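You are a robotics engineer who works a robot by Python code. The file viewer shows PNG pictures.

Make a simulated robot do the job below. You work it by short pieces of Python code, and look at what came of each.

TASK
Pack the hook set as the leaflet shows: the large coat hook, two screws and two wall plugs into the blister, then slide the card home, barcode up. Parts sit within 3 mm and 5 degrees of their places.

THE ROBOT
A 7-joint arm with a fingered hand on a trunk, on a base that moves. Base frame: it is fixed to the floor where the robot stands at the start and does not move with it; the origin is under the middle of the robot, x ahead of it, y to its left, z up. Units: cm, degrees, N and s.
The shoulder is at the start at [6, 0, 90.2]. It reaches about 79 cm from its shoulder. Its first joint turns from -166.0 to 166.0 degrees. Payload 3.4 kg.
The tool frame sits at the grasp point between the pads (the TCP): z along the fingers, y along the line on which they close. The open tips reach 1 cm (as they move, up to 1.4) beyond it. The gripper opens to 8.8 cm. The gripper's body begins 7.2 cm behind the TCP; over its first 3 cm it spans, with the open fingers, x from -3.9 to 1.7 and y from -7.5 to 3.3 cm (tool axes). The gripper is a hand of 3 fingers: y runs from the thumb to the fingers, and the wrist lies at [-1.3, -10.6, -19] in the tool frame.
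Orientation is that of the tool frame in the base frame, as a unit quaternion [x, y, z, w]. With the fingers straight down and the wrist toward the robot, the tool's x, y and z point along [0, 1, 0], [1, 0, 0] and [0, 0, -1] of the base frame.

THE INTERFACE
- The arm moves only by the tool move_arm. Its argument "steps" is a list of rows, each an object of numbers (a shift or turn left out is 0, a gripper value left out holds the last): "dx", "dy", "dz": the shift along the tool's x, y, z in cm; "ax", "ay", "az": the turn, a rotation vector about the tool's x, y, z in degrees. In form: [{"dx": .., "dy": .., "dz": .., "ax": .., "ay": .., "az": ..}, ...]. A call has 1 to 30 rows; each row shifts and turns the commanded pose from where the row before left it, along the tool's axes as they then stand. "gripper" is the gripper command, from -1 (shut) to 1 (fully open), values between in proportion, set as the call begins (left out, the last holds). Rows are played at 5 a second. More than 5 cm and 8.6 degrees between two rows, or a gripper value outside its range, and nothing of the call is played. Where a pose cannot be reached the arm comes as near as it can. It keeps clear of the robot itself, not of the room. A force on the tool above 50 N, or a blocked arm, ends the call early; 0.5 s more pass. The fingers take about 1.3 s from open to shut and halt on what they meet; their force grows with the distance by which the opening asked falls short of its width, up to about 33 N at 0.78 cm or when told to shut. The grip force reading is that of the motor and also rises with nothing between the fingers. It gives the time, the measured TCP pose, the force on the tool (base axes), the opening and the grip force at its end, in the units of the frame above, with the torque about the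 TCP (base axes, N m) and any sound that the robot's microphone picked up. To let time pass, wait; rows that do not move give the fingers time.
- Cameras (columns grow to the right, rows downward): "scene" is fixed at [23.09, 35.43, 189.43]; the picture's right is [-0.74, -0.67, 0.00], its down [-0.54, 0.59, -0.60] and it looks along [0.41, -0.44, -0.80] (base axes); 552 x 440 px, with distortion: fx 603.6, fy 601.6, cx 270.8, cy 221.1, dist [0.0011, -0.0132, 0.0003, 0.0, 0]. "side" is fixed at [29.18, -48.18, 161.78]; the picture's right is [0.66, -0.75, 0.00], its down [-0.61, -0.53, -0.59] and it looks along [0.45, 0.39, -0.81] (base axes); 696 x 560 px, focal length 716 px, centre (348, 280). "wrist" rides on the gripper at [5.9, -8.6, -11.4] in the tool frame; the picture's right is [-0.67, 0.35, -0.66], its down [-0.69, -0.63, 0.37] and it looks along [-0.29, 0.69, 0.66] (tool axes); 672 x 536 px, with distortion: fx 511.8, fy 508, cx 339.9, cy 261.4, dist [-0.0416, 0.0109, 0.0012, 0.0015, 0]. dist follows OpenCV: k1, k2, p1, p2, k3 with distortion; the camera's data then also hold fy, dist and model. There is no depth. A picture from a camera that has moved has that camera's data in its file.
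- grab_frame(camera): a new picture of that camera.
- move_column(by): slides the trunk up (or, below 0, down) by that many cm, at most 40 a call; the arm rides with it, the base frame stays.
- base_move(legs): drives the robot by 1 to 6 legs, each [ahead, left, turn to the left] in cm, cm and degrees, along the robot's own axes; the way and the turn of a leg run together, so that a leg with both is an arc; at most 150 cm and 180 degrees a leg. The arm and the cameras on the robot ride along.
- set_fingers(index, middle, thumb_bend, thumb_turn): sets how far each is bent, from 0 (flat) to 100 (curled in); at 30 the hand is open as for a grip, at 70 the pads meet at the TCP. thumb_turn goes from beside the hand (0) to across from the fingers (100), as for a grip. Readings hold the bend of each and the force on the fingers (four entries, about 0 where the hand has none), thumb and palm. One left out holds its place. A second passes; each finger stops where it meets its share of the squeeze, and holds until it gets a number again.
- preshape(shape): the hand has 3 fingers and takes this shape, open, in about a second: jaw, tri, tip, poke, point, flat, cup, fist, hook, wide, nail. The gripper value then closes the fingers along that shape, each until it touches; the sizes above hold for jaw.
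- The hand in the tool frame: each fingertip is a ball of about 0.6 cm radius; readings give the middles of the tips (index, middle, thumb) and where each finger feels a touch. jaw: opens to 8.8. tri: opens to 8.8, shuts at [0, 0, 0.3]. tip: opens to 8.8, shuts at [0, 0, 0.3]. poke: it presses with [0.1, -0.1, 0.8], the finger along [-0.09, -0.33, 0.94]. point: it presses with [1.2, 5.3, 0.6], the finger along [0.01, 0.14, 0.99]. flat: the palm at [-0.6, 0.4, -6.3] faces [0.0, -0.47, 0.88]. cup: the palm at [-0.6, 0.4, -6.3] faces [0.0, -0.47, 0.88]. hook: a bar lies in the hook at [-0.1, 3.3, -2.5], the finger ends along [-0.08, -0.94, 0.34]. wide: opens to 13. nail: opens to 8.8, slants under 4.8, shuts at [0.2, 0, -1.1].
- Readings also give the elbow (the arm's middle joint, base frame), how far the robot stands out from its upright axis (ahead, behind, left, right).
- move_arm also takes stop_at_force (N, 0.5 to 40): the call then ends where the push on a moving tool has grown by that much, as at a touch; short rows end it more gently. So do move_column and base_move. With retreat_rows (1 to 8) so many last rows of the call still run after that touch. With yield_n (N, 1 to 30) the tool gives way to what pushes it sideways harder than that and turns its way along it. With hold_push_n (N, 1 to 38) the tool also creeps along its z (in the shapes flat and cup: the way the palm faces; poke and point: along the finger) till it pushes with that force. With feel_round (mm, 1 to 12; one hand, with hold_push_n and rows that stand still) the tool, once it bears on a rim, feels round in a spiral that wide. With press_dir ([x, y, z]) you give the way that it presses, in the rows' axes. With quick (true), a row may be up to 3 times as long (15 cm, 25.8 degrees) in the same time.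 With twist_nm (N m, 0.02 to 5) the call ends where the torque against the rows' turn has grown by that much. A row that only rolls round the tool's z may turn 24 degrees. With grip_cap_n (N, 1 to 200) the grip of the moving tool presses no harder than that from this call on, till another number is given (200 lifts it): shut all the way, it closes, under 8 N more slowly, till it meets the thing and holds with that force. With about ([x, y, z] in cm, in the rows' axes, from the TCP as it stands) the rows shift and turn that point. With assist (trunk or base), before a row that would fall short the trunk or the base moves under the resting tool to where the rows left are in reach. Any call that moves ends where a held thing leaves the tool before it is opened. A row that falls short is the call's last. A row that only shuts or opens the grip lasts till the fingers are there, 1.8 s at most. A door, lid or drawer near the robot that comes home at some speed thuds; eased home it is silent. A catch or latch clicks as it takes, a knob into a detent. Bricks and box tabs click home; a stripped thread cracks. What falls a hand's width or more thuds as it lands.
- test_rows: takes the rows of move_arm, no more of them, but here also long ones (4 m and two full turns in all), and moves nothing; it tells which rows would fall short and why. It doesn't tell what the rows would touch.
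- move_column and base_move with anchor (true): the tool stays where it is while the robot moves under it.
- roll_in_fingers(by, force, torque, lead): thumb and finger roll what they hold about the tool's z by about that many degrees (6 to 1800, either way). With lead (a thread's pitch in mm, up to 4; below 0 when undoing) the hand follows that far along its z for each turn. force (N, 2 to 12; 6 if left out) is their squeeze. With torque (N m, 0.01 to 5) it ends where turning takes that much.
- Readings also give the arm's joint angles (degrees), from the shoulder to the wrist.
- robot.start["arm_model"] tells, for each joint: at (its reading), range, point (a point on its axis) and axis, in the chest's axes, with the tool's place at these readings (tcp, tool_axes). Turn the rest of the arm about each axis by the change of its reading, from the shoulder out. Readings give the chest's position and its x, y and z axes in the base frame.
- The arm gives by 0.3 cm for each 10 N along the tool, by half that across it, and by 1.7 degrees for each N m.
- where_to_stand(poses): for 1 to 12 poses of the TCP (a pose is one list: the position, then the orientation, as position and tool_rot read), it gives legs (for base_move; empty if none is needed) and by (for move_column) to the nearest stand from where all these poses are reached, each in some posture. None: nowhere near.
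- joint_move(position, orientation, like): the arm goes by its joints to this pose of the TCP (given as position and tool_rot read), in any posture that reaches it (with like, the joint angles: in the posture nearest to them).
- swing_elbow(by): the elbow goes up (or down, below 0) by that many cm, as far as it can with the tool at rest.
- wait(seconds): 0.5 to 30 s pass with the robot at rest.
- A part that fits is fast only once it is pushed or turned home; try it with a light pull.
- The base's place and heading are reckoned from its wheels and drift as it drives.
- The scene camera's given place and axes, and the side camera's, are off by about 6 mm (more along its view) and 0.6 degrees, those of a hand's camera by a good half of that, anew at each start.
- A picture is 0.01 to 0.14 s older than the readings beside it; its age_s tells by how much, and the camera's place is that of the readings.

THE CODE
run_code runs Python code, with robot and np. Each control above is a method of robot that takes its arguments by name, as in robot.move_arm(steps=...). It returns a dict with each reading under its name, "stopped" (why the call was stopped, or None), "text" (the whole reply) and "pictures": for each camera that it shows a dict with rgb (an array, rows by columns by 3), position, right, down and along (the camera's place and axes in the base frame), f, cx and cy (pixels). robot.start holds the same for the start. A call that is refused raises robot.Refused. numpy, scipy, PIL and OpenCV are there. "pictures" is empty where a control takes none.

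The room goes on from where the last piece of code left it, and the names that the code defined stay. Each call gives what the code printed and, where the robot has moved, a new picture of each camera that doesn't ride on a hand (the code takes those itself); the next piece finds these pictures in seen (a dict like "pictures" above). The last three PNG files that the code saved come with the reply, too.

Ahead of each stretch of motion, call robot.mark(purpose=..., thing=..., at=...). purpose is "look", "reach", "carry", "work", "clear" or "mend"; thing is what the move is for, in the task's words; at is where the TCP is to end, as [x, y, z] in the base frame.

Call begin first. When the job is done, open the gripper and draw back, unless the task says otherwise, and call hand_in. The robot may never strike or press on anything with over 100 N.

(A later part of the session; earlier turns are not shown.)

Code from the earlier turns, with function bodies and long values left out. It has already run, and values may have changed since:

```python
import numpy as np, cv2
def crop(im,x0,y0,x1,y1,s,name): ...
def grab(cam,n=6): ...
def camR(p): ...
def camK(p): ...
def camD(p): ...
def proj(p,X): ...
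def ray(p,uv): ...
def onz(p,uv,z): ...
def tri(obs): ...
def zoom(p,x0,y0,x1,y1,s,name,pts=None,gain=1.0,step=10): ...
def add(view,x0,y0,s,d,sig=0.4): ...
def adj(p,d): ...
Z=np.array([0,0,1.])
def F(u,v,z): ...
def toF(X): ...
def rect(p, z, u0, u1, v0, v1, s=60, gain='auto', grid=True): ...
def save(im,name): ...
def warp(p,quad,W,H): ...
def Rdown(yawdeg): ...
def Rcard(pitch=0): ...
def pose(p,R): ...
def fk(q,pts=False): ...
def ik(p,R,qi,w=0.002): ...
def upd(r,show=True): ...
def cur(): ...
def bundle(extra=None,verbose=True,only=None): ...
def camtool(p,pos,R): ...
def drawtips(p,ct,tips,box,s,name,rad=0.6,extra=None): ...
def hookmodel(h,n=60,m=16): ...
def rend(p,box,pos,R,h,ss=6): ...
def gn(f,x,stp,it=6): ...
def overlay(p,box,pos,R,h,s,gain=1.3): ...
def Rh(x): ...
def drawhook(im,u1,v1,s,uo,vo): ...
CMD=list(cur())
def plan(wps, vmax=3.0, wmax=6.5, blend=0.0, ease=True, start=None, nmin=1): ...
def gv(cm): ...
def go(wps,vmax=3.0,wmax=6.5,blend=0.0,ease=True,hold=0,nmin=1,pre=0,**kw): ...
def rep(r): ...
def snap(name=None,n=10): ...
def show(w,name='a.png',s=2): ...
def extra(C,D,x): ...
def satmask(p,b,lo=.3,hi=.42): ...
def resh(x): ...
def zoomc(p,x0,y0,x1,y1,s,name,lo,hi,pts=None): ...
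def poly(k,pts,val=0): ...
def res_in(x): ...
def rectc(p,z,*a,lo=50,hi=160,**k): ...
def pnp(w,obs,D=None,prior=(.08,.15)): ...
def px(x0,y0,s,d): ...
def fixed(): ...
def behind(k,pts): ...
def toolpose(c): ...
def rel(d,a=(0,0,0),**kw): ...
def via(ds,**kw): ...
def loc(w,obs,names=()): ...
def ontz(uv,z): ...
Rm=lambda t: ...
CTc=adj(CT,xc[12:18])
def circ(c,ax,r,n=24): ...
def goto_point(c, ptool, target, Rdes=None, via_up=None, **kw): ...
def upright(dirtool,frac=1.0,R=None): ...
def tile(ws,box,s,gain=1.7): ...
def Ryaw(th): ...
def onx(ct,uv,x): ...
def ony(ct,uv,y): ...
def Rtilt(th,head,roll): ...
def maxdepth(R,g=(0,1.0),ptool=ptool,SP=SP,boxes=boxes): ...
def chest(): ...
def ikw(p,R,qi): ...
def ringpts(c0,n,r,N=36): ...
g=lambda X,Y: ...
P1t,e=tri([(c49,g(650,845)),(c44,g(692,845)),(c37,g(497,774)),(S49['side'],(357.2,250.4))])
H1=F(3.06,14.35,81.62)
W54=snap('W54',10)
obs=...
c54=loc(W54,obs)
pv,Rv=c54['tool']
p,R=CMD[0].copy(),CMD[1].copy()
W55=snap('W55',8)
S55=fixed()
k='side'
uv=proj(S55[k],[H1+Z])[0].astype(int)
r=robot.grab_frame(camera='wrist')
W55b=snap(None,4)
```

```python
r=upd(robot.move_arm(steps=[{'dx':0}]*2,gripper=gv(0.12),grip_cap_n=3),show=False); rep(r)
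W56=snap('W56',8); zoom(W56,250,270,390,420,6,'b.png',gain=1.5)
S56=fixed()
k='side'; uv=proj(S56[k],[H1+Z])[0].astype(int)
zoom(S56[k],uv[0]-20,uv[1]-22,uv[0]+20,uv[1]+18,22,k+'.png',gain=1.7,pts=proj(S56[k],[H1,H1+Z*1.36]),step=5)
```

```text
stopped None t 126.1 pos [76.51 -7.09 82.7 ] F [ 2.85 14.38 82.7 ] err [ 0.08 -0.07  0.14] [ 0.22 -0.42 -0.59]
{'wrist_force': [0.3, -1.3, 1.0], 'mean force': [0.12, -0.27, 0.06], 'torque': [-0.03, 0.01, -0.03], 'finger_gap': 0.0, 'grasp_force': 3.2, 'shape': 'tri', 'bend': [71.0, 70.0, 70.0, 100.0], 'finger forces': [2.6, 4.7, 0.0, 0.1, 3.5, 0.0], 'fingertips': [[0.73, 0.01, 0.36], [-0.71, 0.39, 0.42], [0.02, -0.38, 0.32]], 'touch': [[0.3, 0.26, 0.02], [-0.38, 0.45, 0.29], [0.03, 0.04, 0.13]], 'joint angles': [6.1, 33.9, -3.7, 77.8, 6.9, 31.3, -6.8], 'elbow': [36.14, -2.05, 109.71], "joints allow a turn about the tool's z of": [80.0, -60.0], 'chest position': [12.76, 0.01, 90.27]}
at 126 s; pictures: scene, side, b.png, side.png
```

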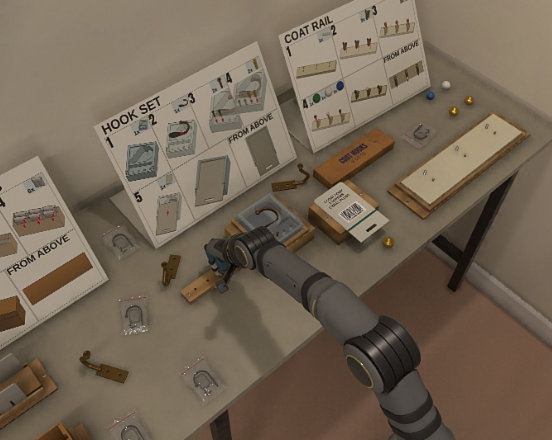

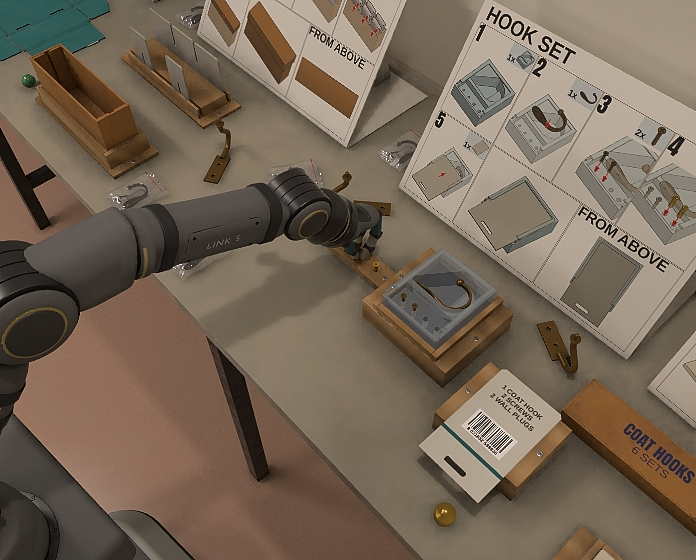

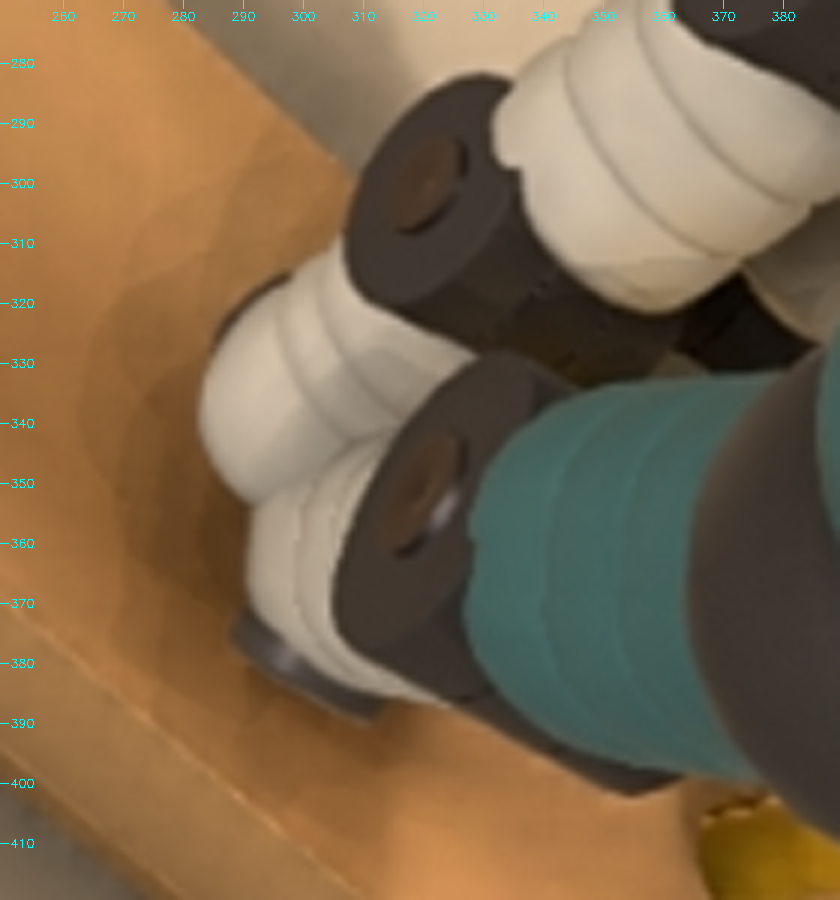

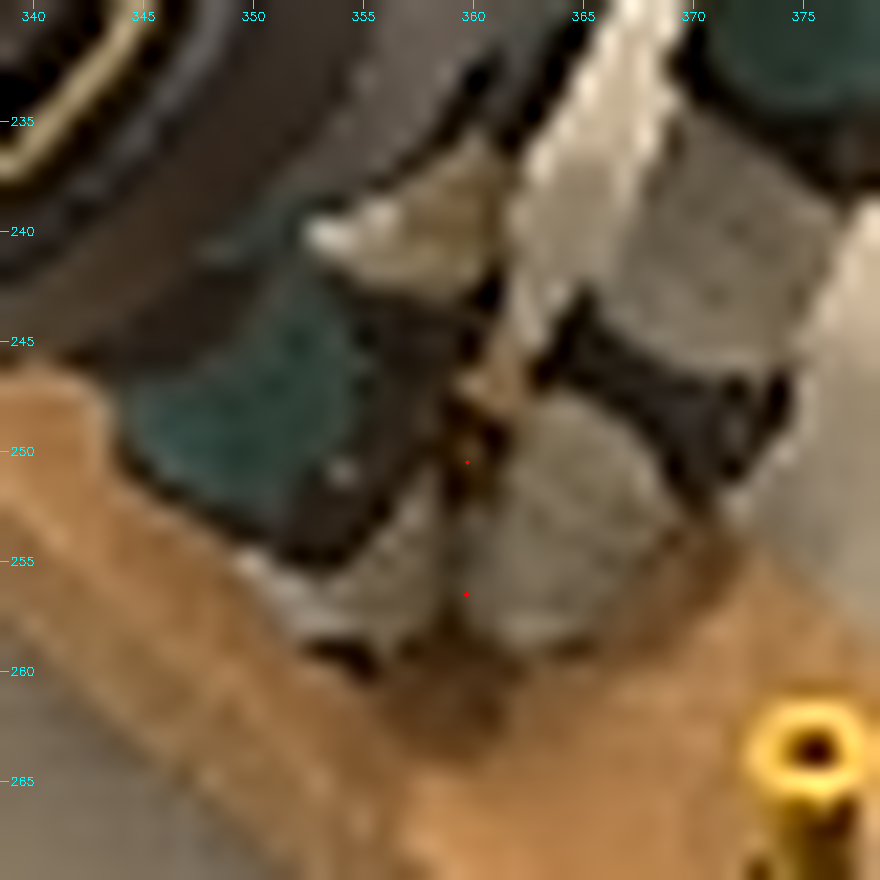

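```python
r=upd(robot.set_fingers(index=69,middle=69,thumb_bend=70),show=False); rep(r)
W57=snap('W57',8); zoom(W57,250,270,390,420,6,'b.png',gain=1.5); show(W57,'a.png',2)
S57=fixed()
k='side'; uv=proj(S57[k],[H1+Z])[0].astype(int)
zoom(S57[k],uv[0]-20,uv[1]-22,uv[0]+20,uv[1]+18,22,k+'.png',gain=1.7,pts=proj(S57[k],[H1,H1+Z*1.36]),step=5)
```

```text
stopped None t 127.1 pos [76.51 -7.04 82.7 ] F [ 2.85 14.43 82.7 ] err [ 0.08 -0.02  0.14] [ 0.15 -0.33 -0.42]
{'wrist_force': [-0.3, -0.7, 0.1], 'mean force': [-0.31, -0.83, 0.16], 'torque': [0.0, 0.01, -0.01], 'finger_gap': 0.0, 'grasp_force': 2.1, 'shape': 'fingers', 'bend': [69.0, 68.0, 70.0, 100.0], 'finger forces': [2.2, 2.7, 0.0, 0.0, 0.0, 0.1], 'fingertips': [[0.69, 0.31, 0.36], [-0.77, 0.67, 0.48], [-0.06, -0.69, 0.31]], 'touch': [[0.36, 0.32, 0.02], [-0.43, 0.53, 0.33], None], 'joint angles': [6.1, 33.9, -3.7, 77.8, 6.9, 31.3, -6.8], 'elbow': [36.14, -1.6, 109.73], 'chest position': [12.76, 0.02, 90.27]}
at 127 s; pictures: scene, side, b.png, a.png, side.png
```

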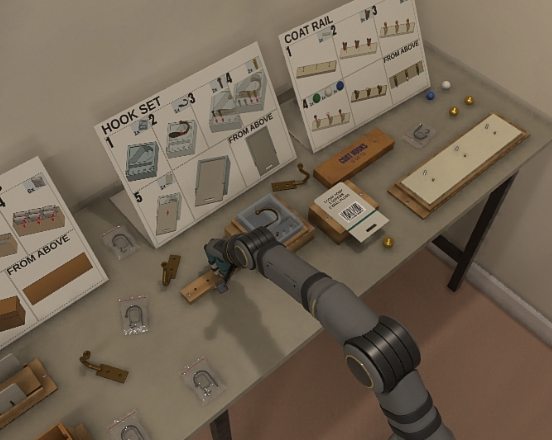

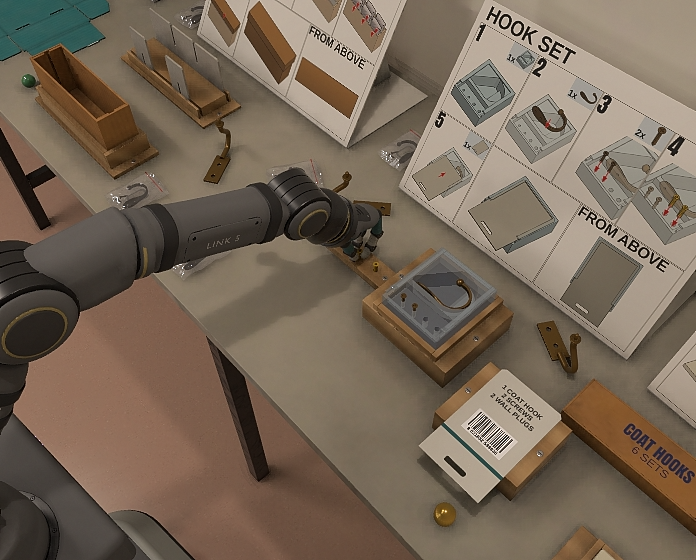

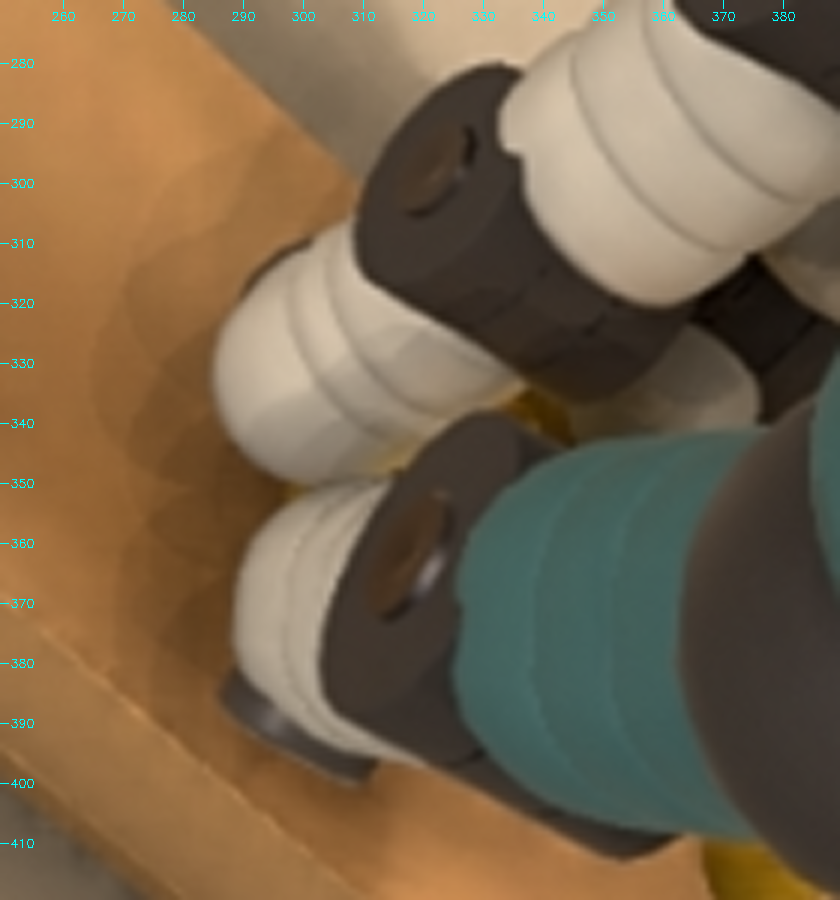

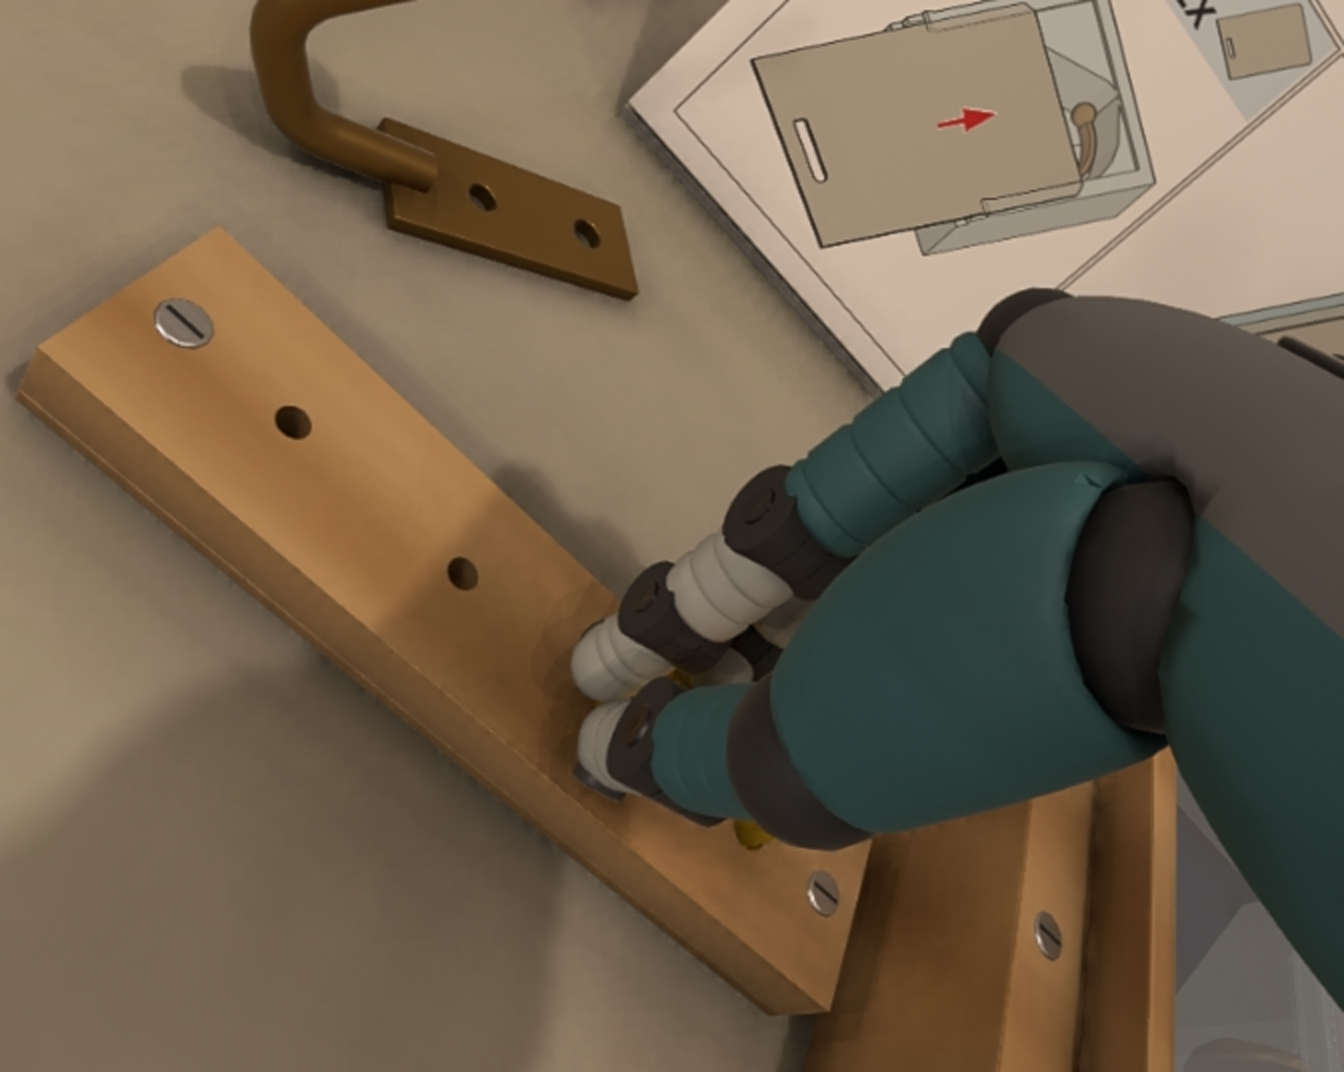

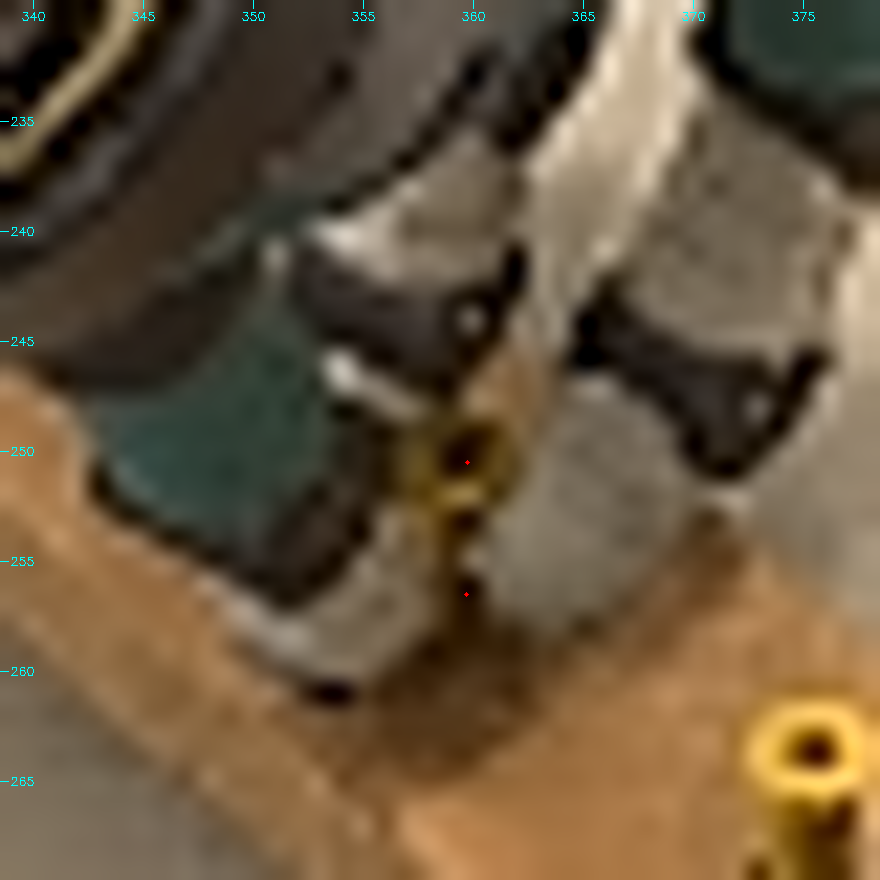

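```python
robot.mark(purpose='mend',thing='first wall plug',at=[float(x) for x in cur()[0].round(2)])
r=upd(robot.set_fingers(middle=59),show=False); rep(r)
W58=snap('W58',8); zoom(W58,250,270,390,420,6,'b.png',gain=1.5)
S58=fixed()
k='side'; uv=proj(S58[k],[H1+Z])[0].astype(int)
zoom(S58[k],uv[0]-20,uv[1]-22,uv[0]+20,uv[1]+18,22,k+'.png',gain=1.7,pts=proj(S58[k],[H1,H1+Z*1.36]),step=5)
```

```text
stopped None t 128.7 pos [76.51 -7.04 82.7 ] F [ 2.85 14.43 82.7 ] err [ 0.08 -0.02  0.14] [ 0.15 -0.33 -0.42]
{'wrist_force': [0.2, -0.3, -0.3], 'mean force': [-0.07, -0.52, 0.17], 'torque': [0.0, -0.01, -0.05], 'finger_gap': 0.0, 'grasp_force': 1.2, 'shape': 'fingers', 'bend': [70.0, 64.0, 70.0, 100.0], 'finger forces': [1.0, 1.2, 0.0, 0.0, 0.0, 0.0], 'fingertips': [[0.67, 0.37, 0.39], [-0.72, 1.13, 0.46], [-0.06, -0.69, 0.31]], 'touch': [[0.29, 0.57, -0.1], [-0.33, 0.84, 0.42], None], 'joint angles': [6.1, 33.9, -3.7, 77.8, 6.9, 31.3, -6.8], 'elbow': [36.14, -1.6, 109.73], 'chest position': [12.76, 0.02, 90.27]}
at 129 s; pictures: scene, side, b.png, side.png
```

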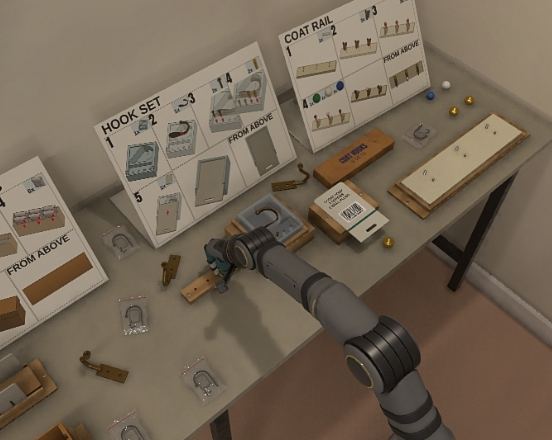

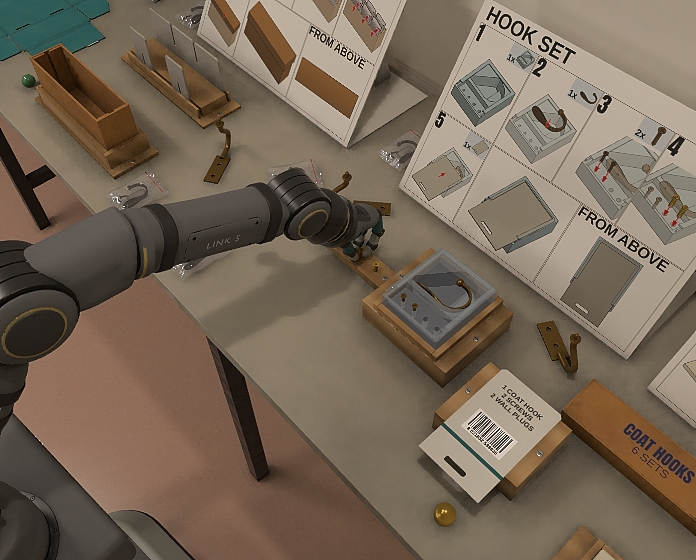

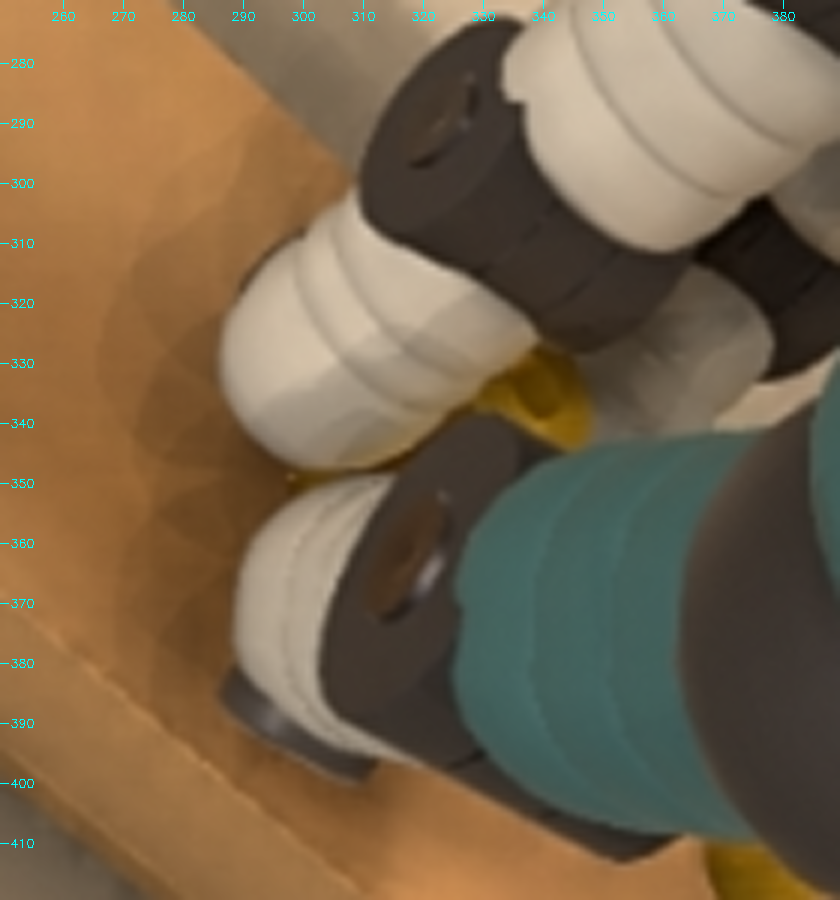

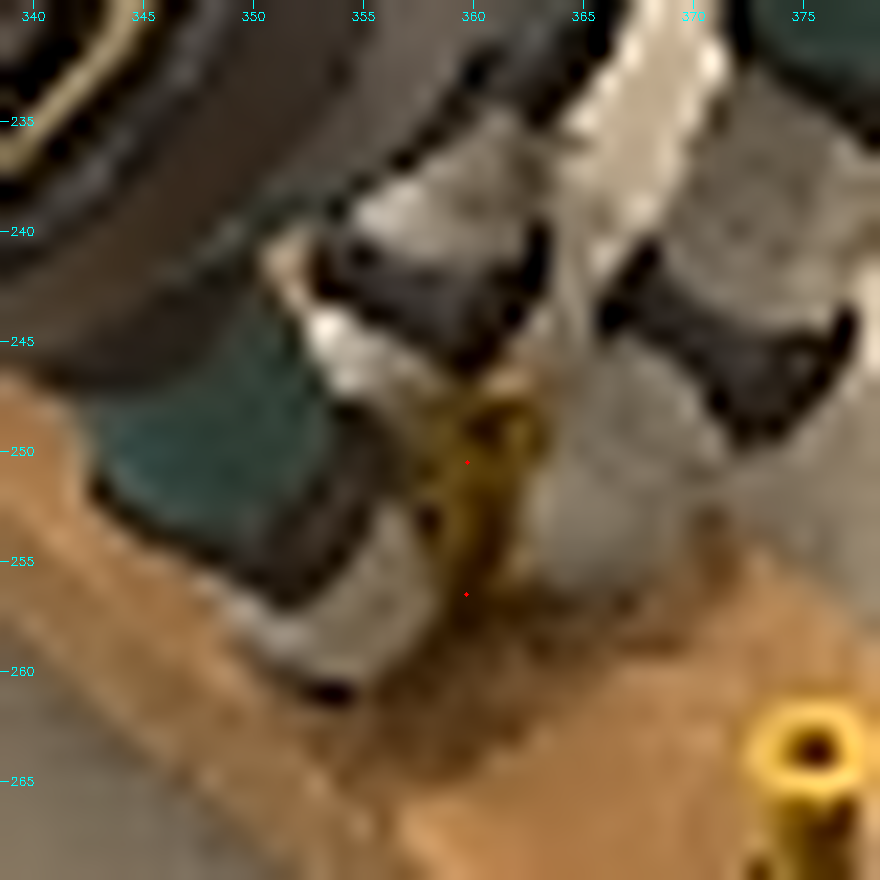

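```python
r=upd(robot.set_fingers(middle=52),show=False); rep(r)
W59=snap('W59',8); zoom(W59,250,250,410,420,6,'b.png',gain=1.5)
S59=fixed()
k='side'; uv=proj(S59[k],[H1+Z])[0].astype(int)
zoom(S59[k],uv[0]-20,uv[1]-22,uv[0]+20,uv[1]+18,22,k+'.png',gain=1.7,pts=proj(S59[k],[H1,H1+Z*1.36]),step=5)
```

```text
stopped None t 130.1 pos [76.51 -7.04 82.7 ] F [ 2.85 14.43 82.7 ] err [ 0.08 -0.02  0.14] [ 0.15 -0.33 -0.42]
{'wrist_force': [-0.3, -0.7, 0.7], 'mean force': [-0.17, -0.04, 0.13], 'torque': [-0.02, 0.02, 0.0], 'finger_gap': 0.0, 'grasp_force': 0.1, 'shape': 'fingers', 'bend': [70.0, 61.0, 70.0, 100.0], 'finger forces': [0.0, 0.0, 0.0, 0.0, 0.1, 0.0], 'fingertips': [[0.67, 0.37, 0.39], [-0.86, 1.48, 0.5], [-0.06, -0.69, 0.31]], 'joint angles': [6.1, 33.9, -3.7, 77.8, 6.9, 31.3, -6.8], 'elbow': [36.11, -2.0, 109.9], 'chest position': [12.76, 0.02, 90.27]}
at 130 s; pictures: scene, side, b.png, side.png
```

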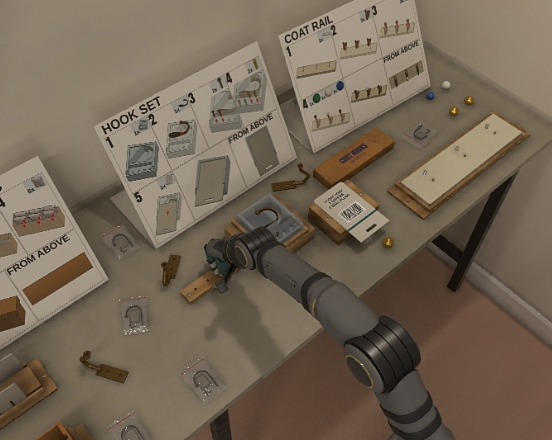

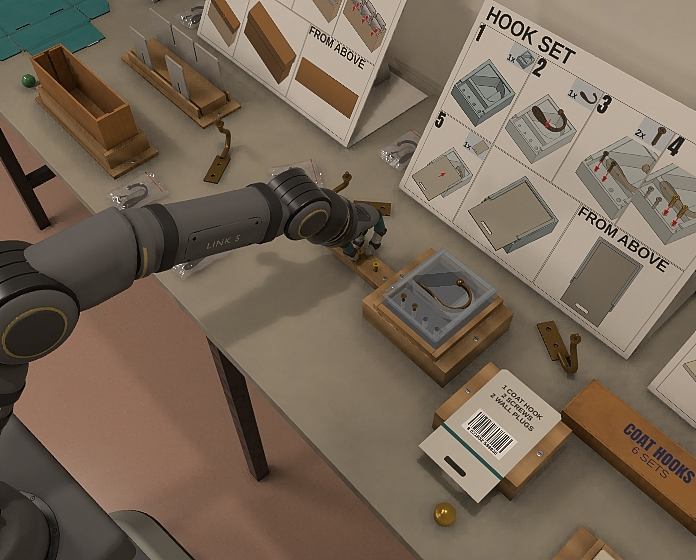

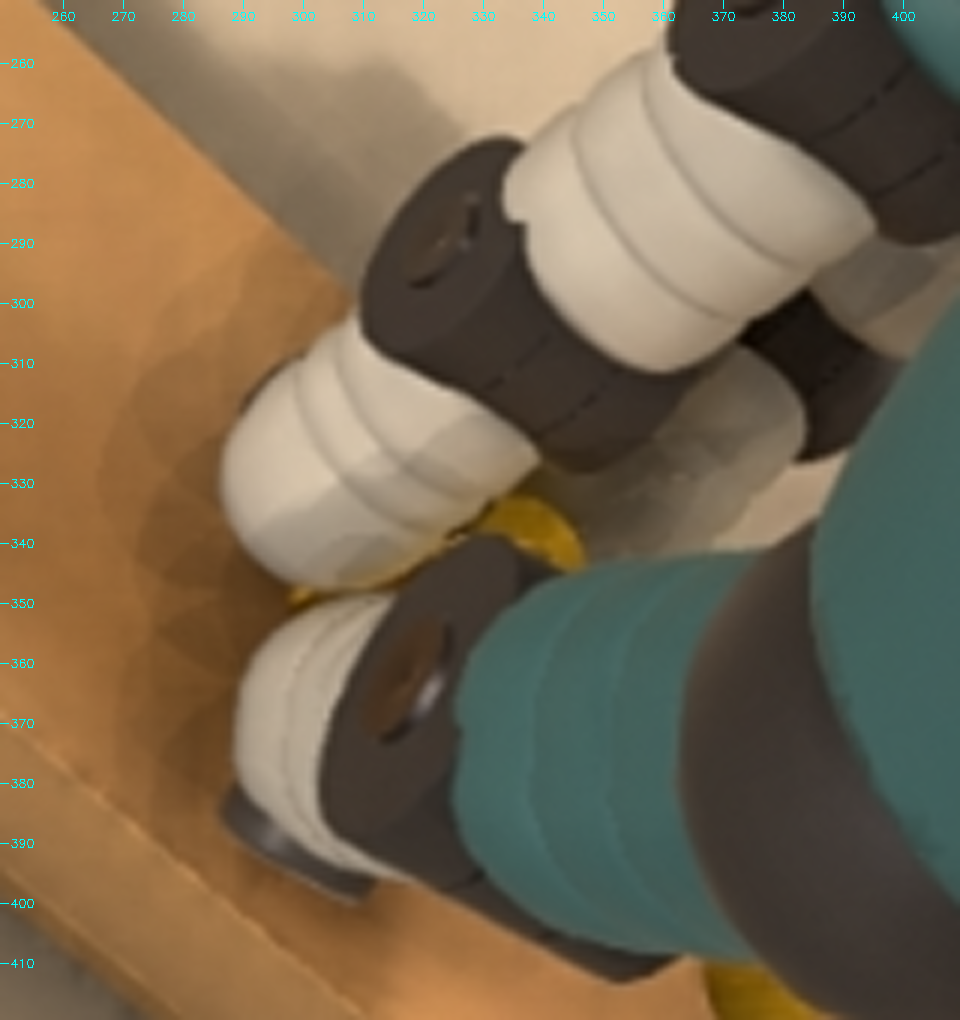

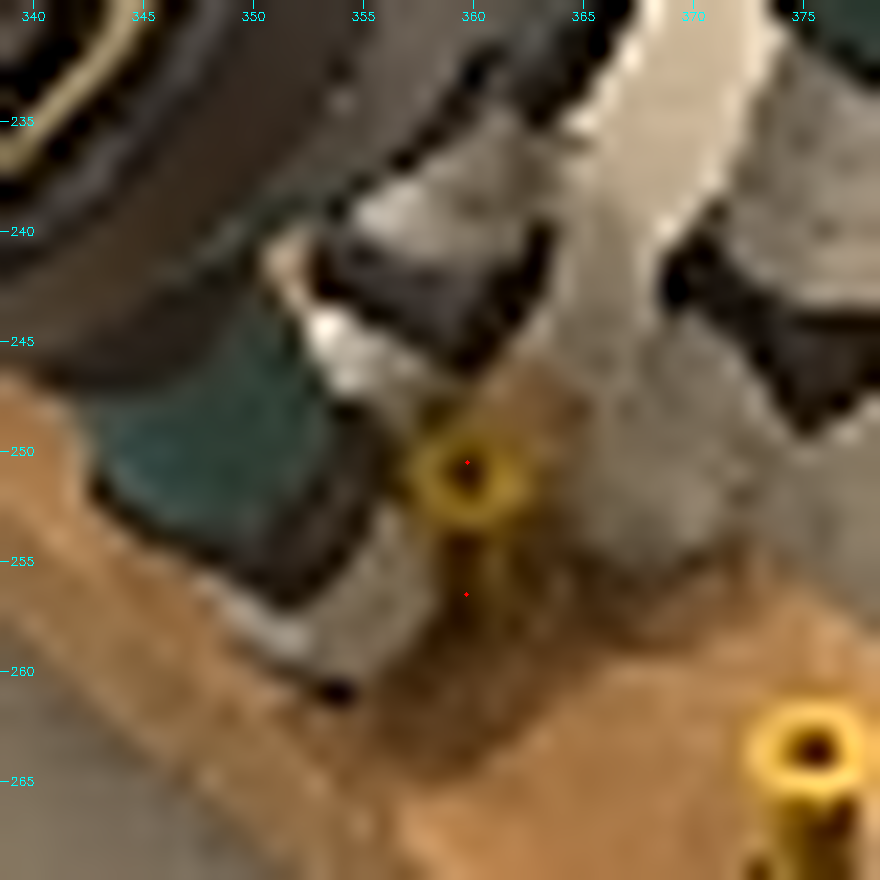

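```python
robot.mark(purpose='reach',thing='first wall plug',at=[float(x) for x in cur()[0].round(2)])
r=upd(robot.set_fingers(index=69.7,middle=69.7,thumb_bend=70),show=False); rep(r)
if r['fingertips'][1][1]>0.92:
    r=upd(robot.set_fingers(index=69.7,middle=69.7,thumb_bend=70),show=False); rep(r)
W60=snap('W60',8); zoom(W60,250,250,410,420,6,'b.png',gain=1.5)
S60=fixed()
k='side'; uv=proj(S60[k],[H1+Z])[0].astype(int)
zoom(S60[k],uv[0]-20,uv[1]-22,uv[0]+20,uv[1]+18,22,k+'.png',gain=1.7,pts=proj(S60[k],[H1,H1+Z*1.36]),step=5)
```

```text
stopped None t 131.5 pos [76.51 -7.04 82.7 ] F [ 2.85 14.43 82.7 ] err [ 0.08 -0.02  0.14] [ 0.15 -0.33 -0.42]
{'wrist_force': [-0.4, 0.0, -0.8], 'mean force': [-0.1, -0.04, 0.28], 'torque': [0.02, 0.0, 0.0], 'finger_gap': 0.07, 'grasp_force': 0.0, 'shape': 'fingers', 'bend': [69.0, 67.0, 70.0, 100.0], 'finger forces': [0.1, 0.0, 0.0, 0.0, 0.0, 0.0], 'fingertips': [[0.7, 0.72, 0.39], [-0.87, 0.85, 0.42], [-0.06, -0.69, 0.31]], 'joint angles': [6.1, 33.9, -3.7, 77.8, 6.9, 31.3, -6.8], 'elbow': [36.11, -2.0, 109.9], 'chest position': [12.76, 0.02, 90.27]}
at 132 s; pictures: scene, side, b.png, side.png
```

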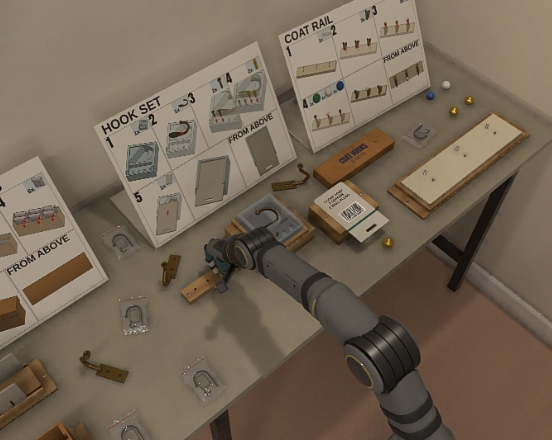

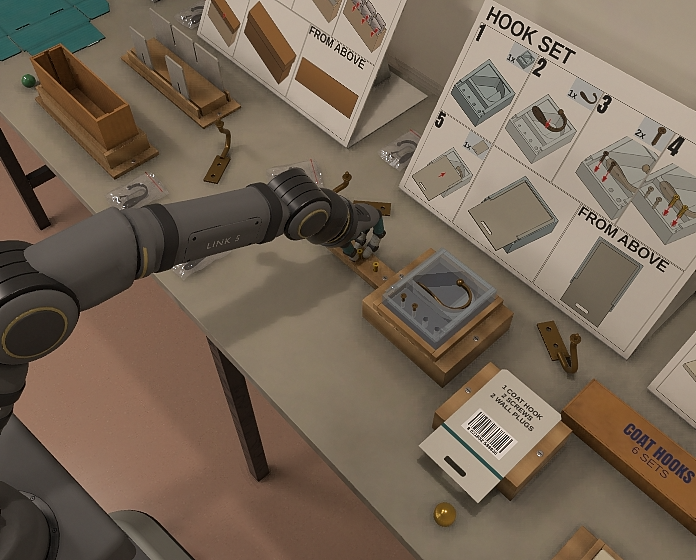

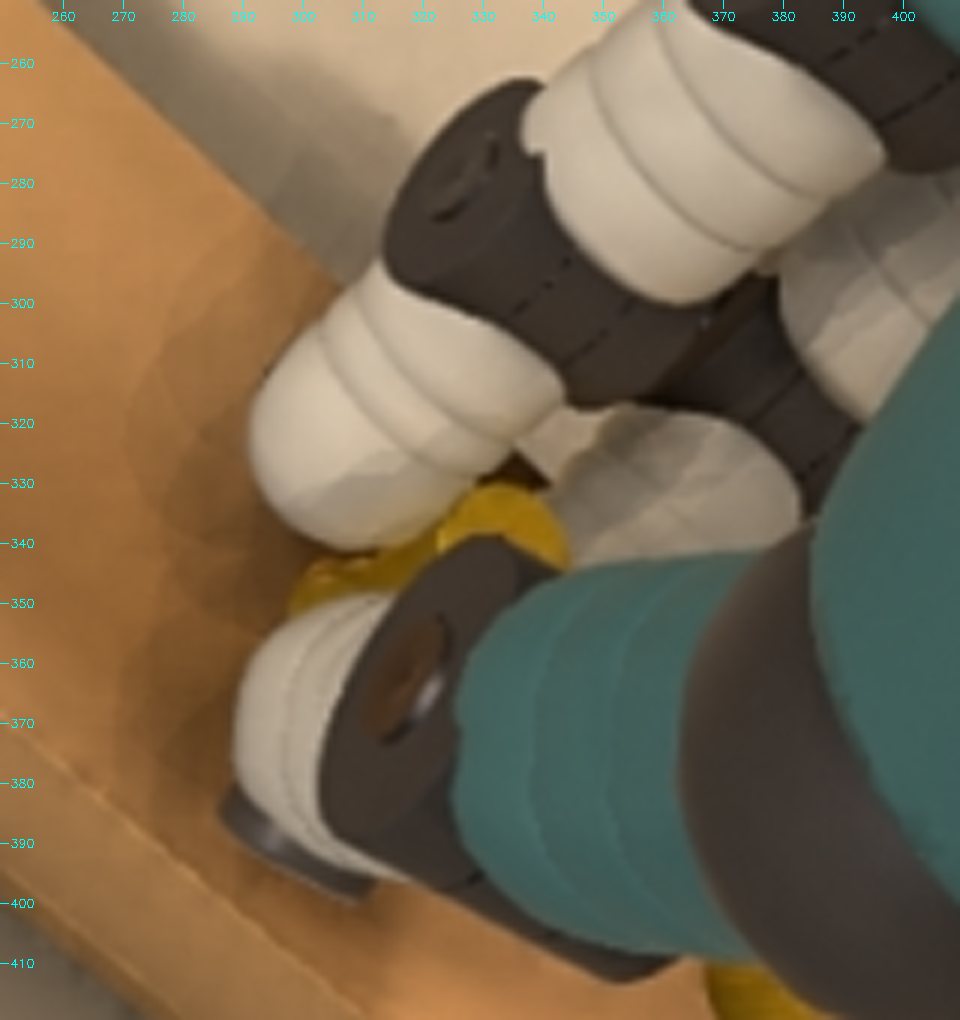

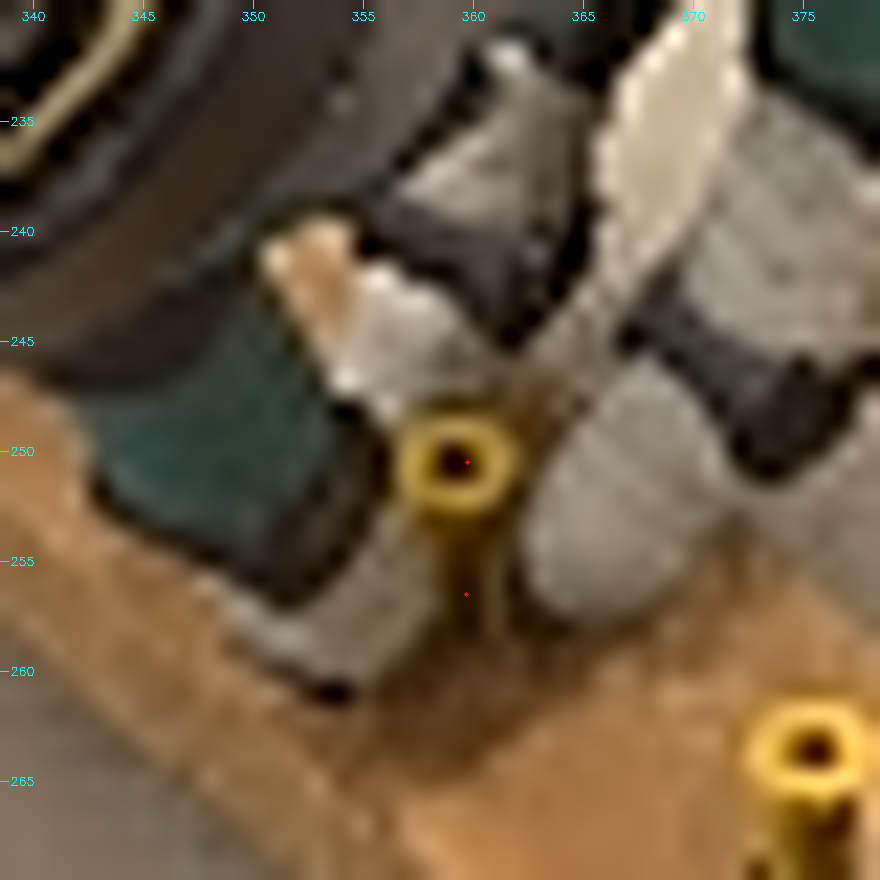

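```python
r=upd(robot.set_fingers(index=70.3,middle=71,thumb_bend=70.8),show=False); rep(r)
W61=snap('W61',8); zoom(W61,250,250,410,420,6,'b.png',gain=1.5)
S61=fixed()
k='side'; uv=proj(S61[k],[H1+Z])[0].astype(int)
zoom(S61[k],uv[0]-20,uv[1]-22,uv[0]+20,uv[1]+18,22,k+'.png',gain=1.7,pts=proj(S61[k],[H1,H1+Z*1.36]),step=5)
def ringR(t):
    a,b,c=[np.array(x[:2]) for x in t]; A=abs(np.cross(np.r_[b-a,0],np.r_[c-a,0])[2])/2
    return np.linalg.norm(a-b)*np.linalg.norm(b-c)*np.linalg.norm(c-a)/(4*A)
print(ringR(r['fingertips']))
```

```text
stopped None t 132.9 pos [76.52 -7.04 82.69] F [ 2.86 14.44 82.69] err [ 0.09 -0.02  0.13] [ 0.15 -0.33 -0.42]
{'wrist_force': [0.4, -0.3, 0.2], 'mean force': [0.15, 0.03, 0.08], 'torque': [0.0, -0.01, 0.0], 'finger_gap': 0.07, 'grasp_force': 0.5, 'shape': 'fingers', 'bend': [69.0, 71.0, 70.0, 100.0], 'finger forces': [0.3, 0.4, 0.0, 0.0, 0.2, 0.0], 'fingertips': [[0.63, 0.56, 0.42], [-0.89, 0.36, 0.1], [-0.1, -0.79, 0.27]], 'touch': [[0.14, 0.31, 0.41], [-0.42, 0.24, 0.03], None], 'joint angles': [6.1, 33.9, -3.7, 77.8, 6.9, 31.3, -6.8], 'elbow': [36.11, -2.0, 109.9], 'chest position': [12.77, 0.02, 90.27]}
0.8611696033081991
at 133 s; pictures: scene, side, b.png, side.png
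```

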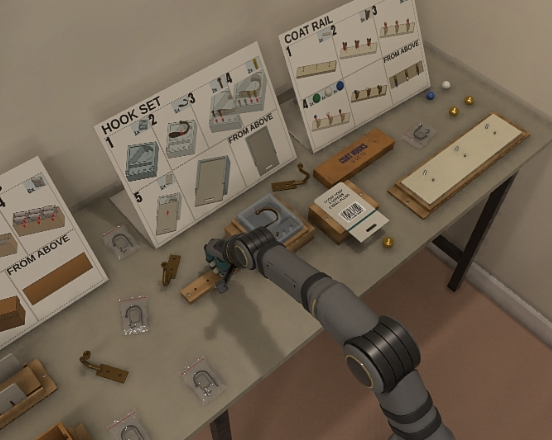

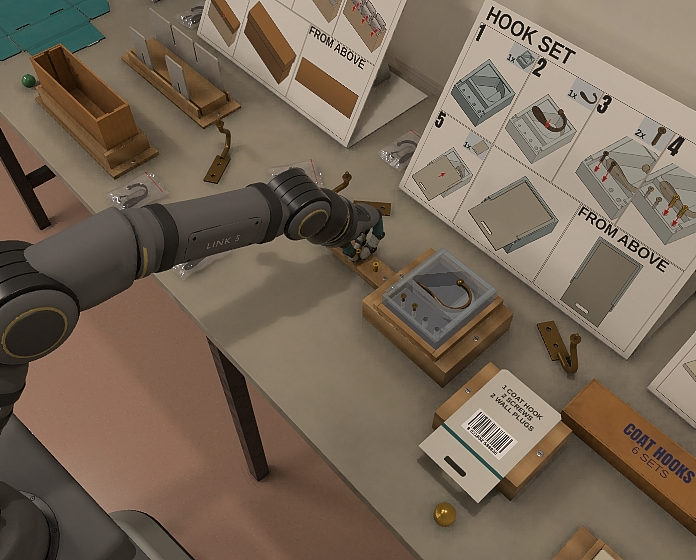

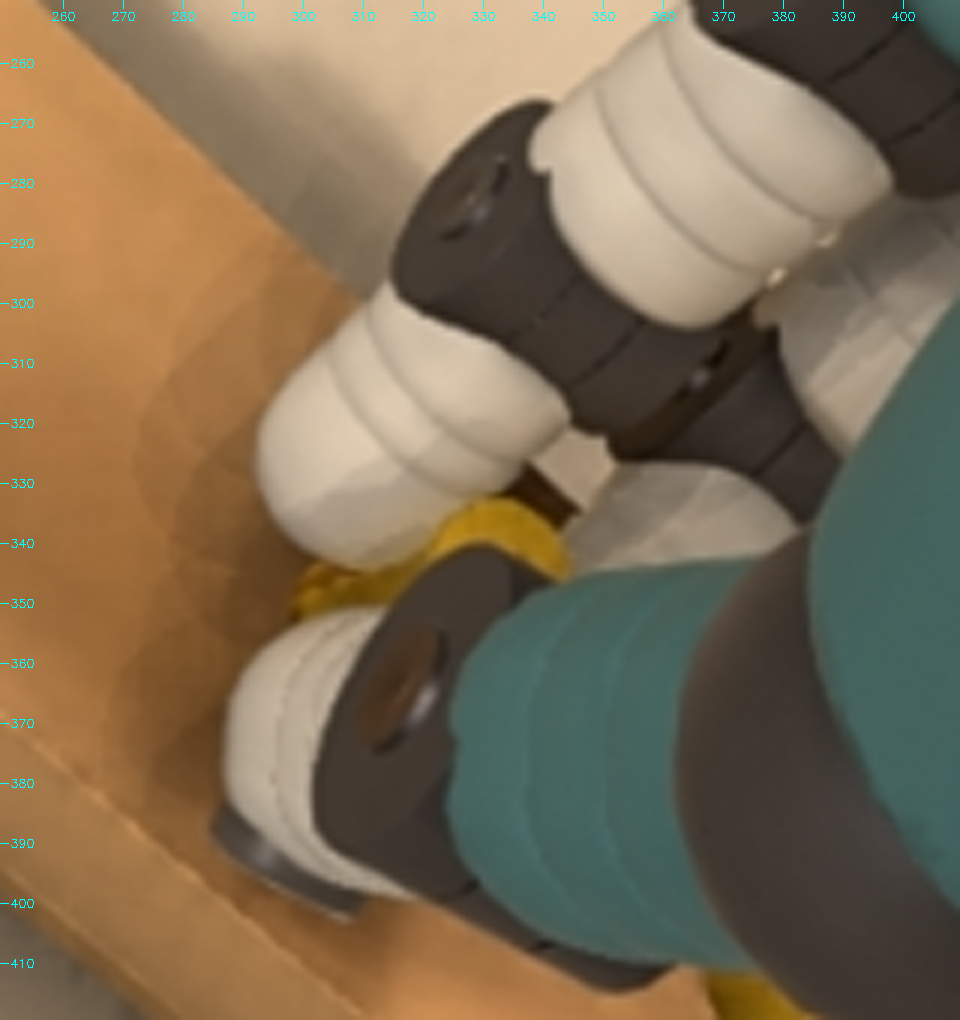

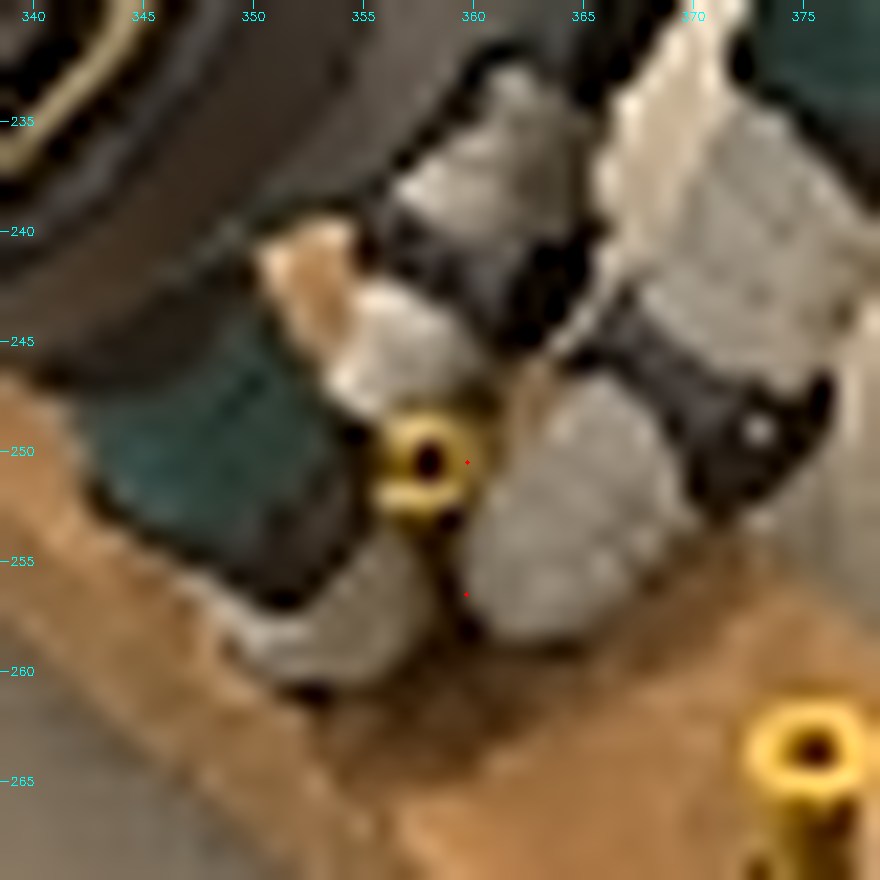

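```python
robot.mark(purpose='carry',thing='first wall plug',at=[float(x) for x in F(-0.2,-1.0,87.5).round(2)])
p,R=CMD[0].copy(),CMD[1].copy()
r=go([(p+Z*2.3,R)],vmax=0.55)
W62=snap('W62',8); show(W62,'a.png',2); zoom(W62,250,300,370,410,8,'b.png',gain=1.5)
S62=fixed()
k='side'; uv=proj(S62[k],[H1+Z*2.5])[0].astype(int)
zoom(S62[k],uv[0]-20,uv[1]-22,uv[0]+20,uv[1]+18,22,k+'.png',gain=1.7,pts=proj(S62[k],[H1]),step=5)
```

```text
stopped stopped in row 2: the held thing left the tool; the commanded pose is now the measured one t 133.9 pos [76.54 -7.01 82.71] F [ 2.87 14.47 82.71] err [0. 0. 0.] [0. 0. 0.]
{'wrist_force': [0.7, 0.1, -0.2], 'torque': [-0.01, 0.02, 0.0], 'finger_gap': 0.0, 'grasp_force': 1.7, 'shape': 'fingers', 'bend': [70.0, 71.0, 69.0, 100.0], 'finger forces': [0.8, 0.6, 0.1, 0.0, 0.5, 0.0], 'fingertips': [[0.54, 0.54, 0.35], [-0.89, 0.36, 0.21], [0.01, -0.71, 0.18]], 'touch': [[0.04, 0.31, 0.25], [-0.51, 0.21, 0.17], [-0.07, -0.24, -0.04]], 'joint angles': [6.1, 33.9, -3.7, 77.7, 6.9, 31.3, -6.8], 'elbow': [36.11, -2.0, 109.9], "joints allow a turn about the tool's z of": [80.0, -60.0], 'chest position': [12.77, 0.02, 90.27], 'stopped in row 2': 'the held thing left the tool; the commanded pose is now the measured one'}
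at 134 s; pictures: scene, side, a.png, b.png, side.png
```

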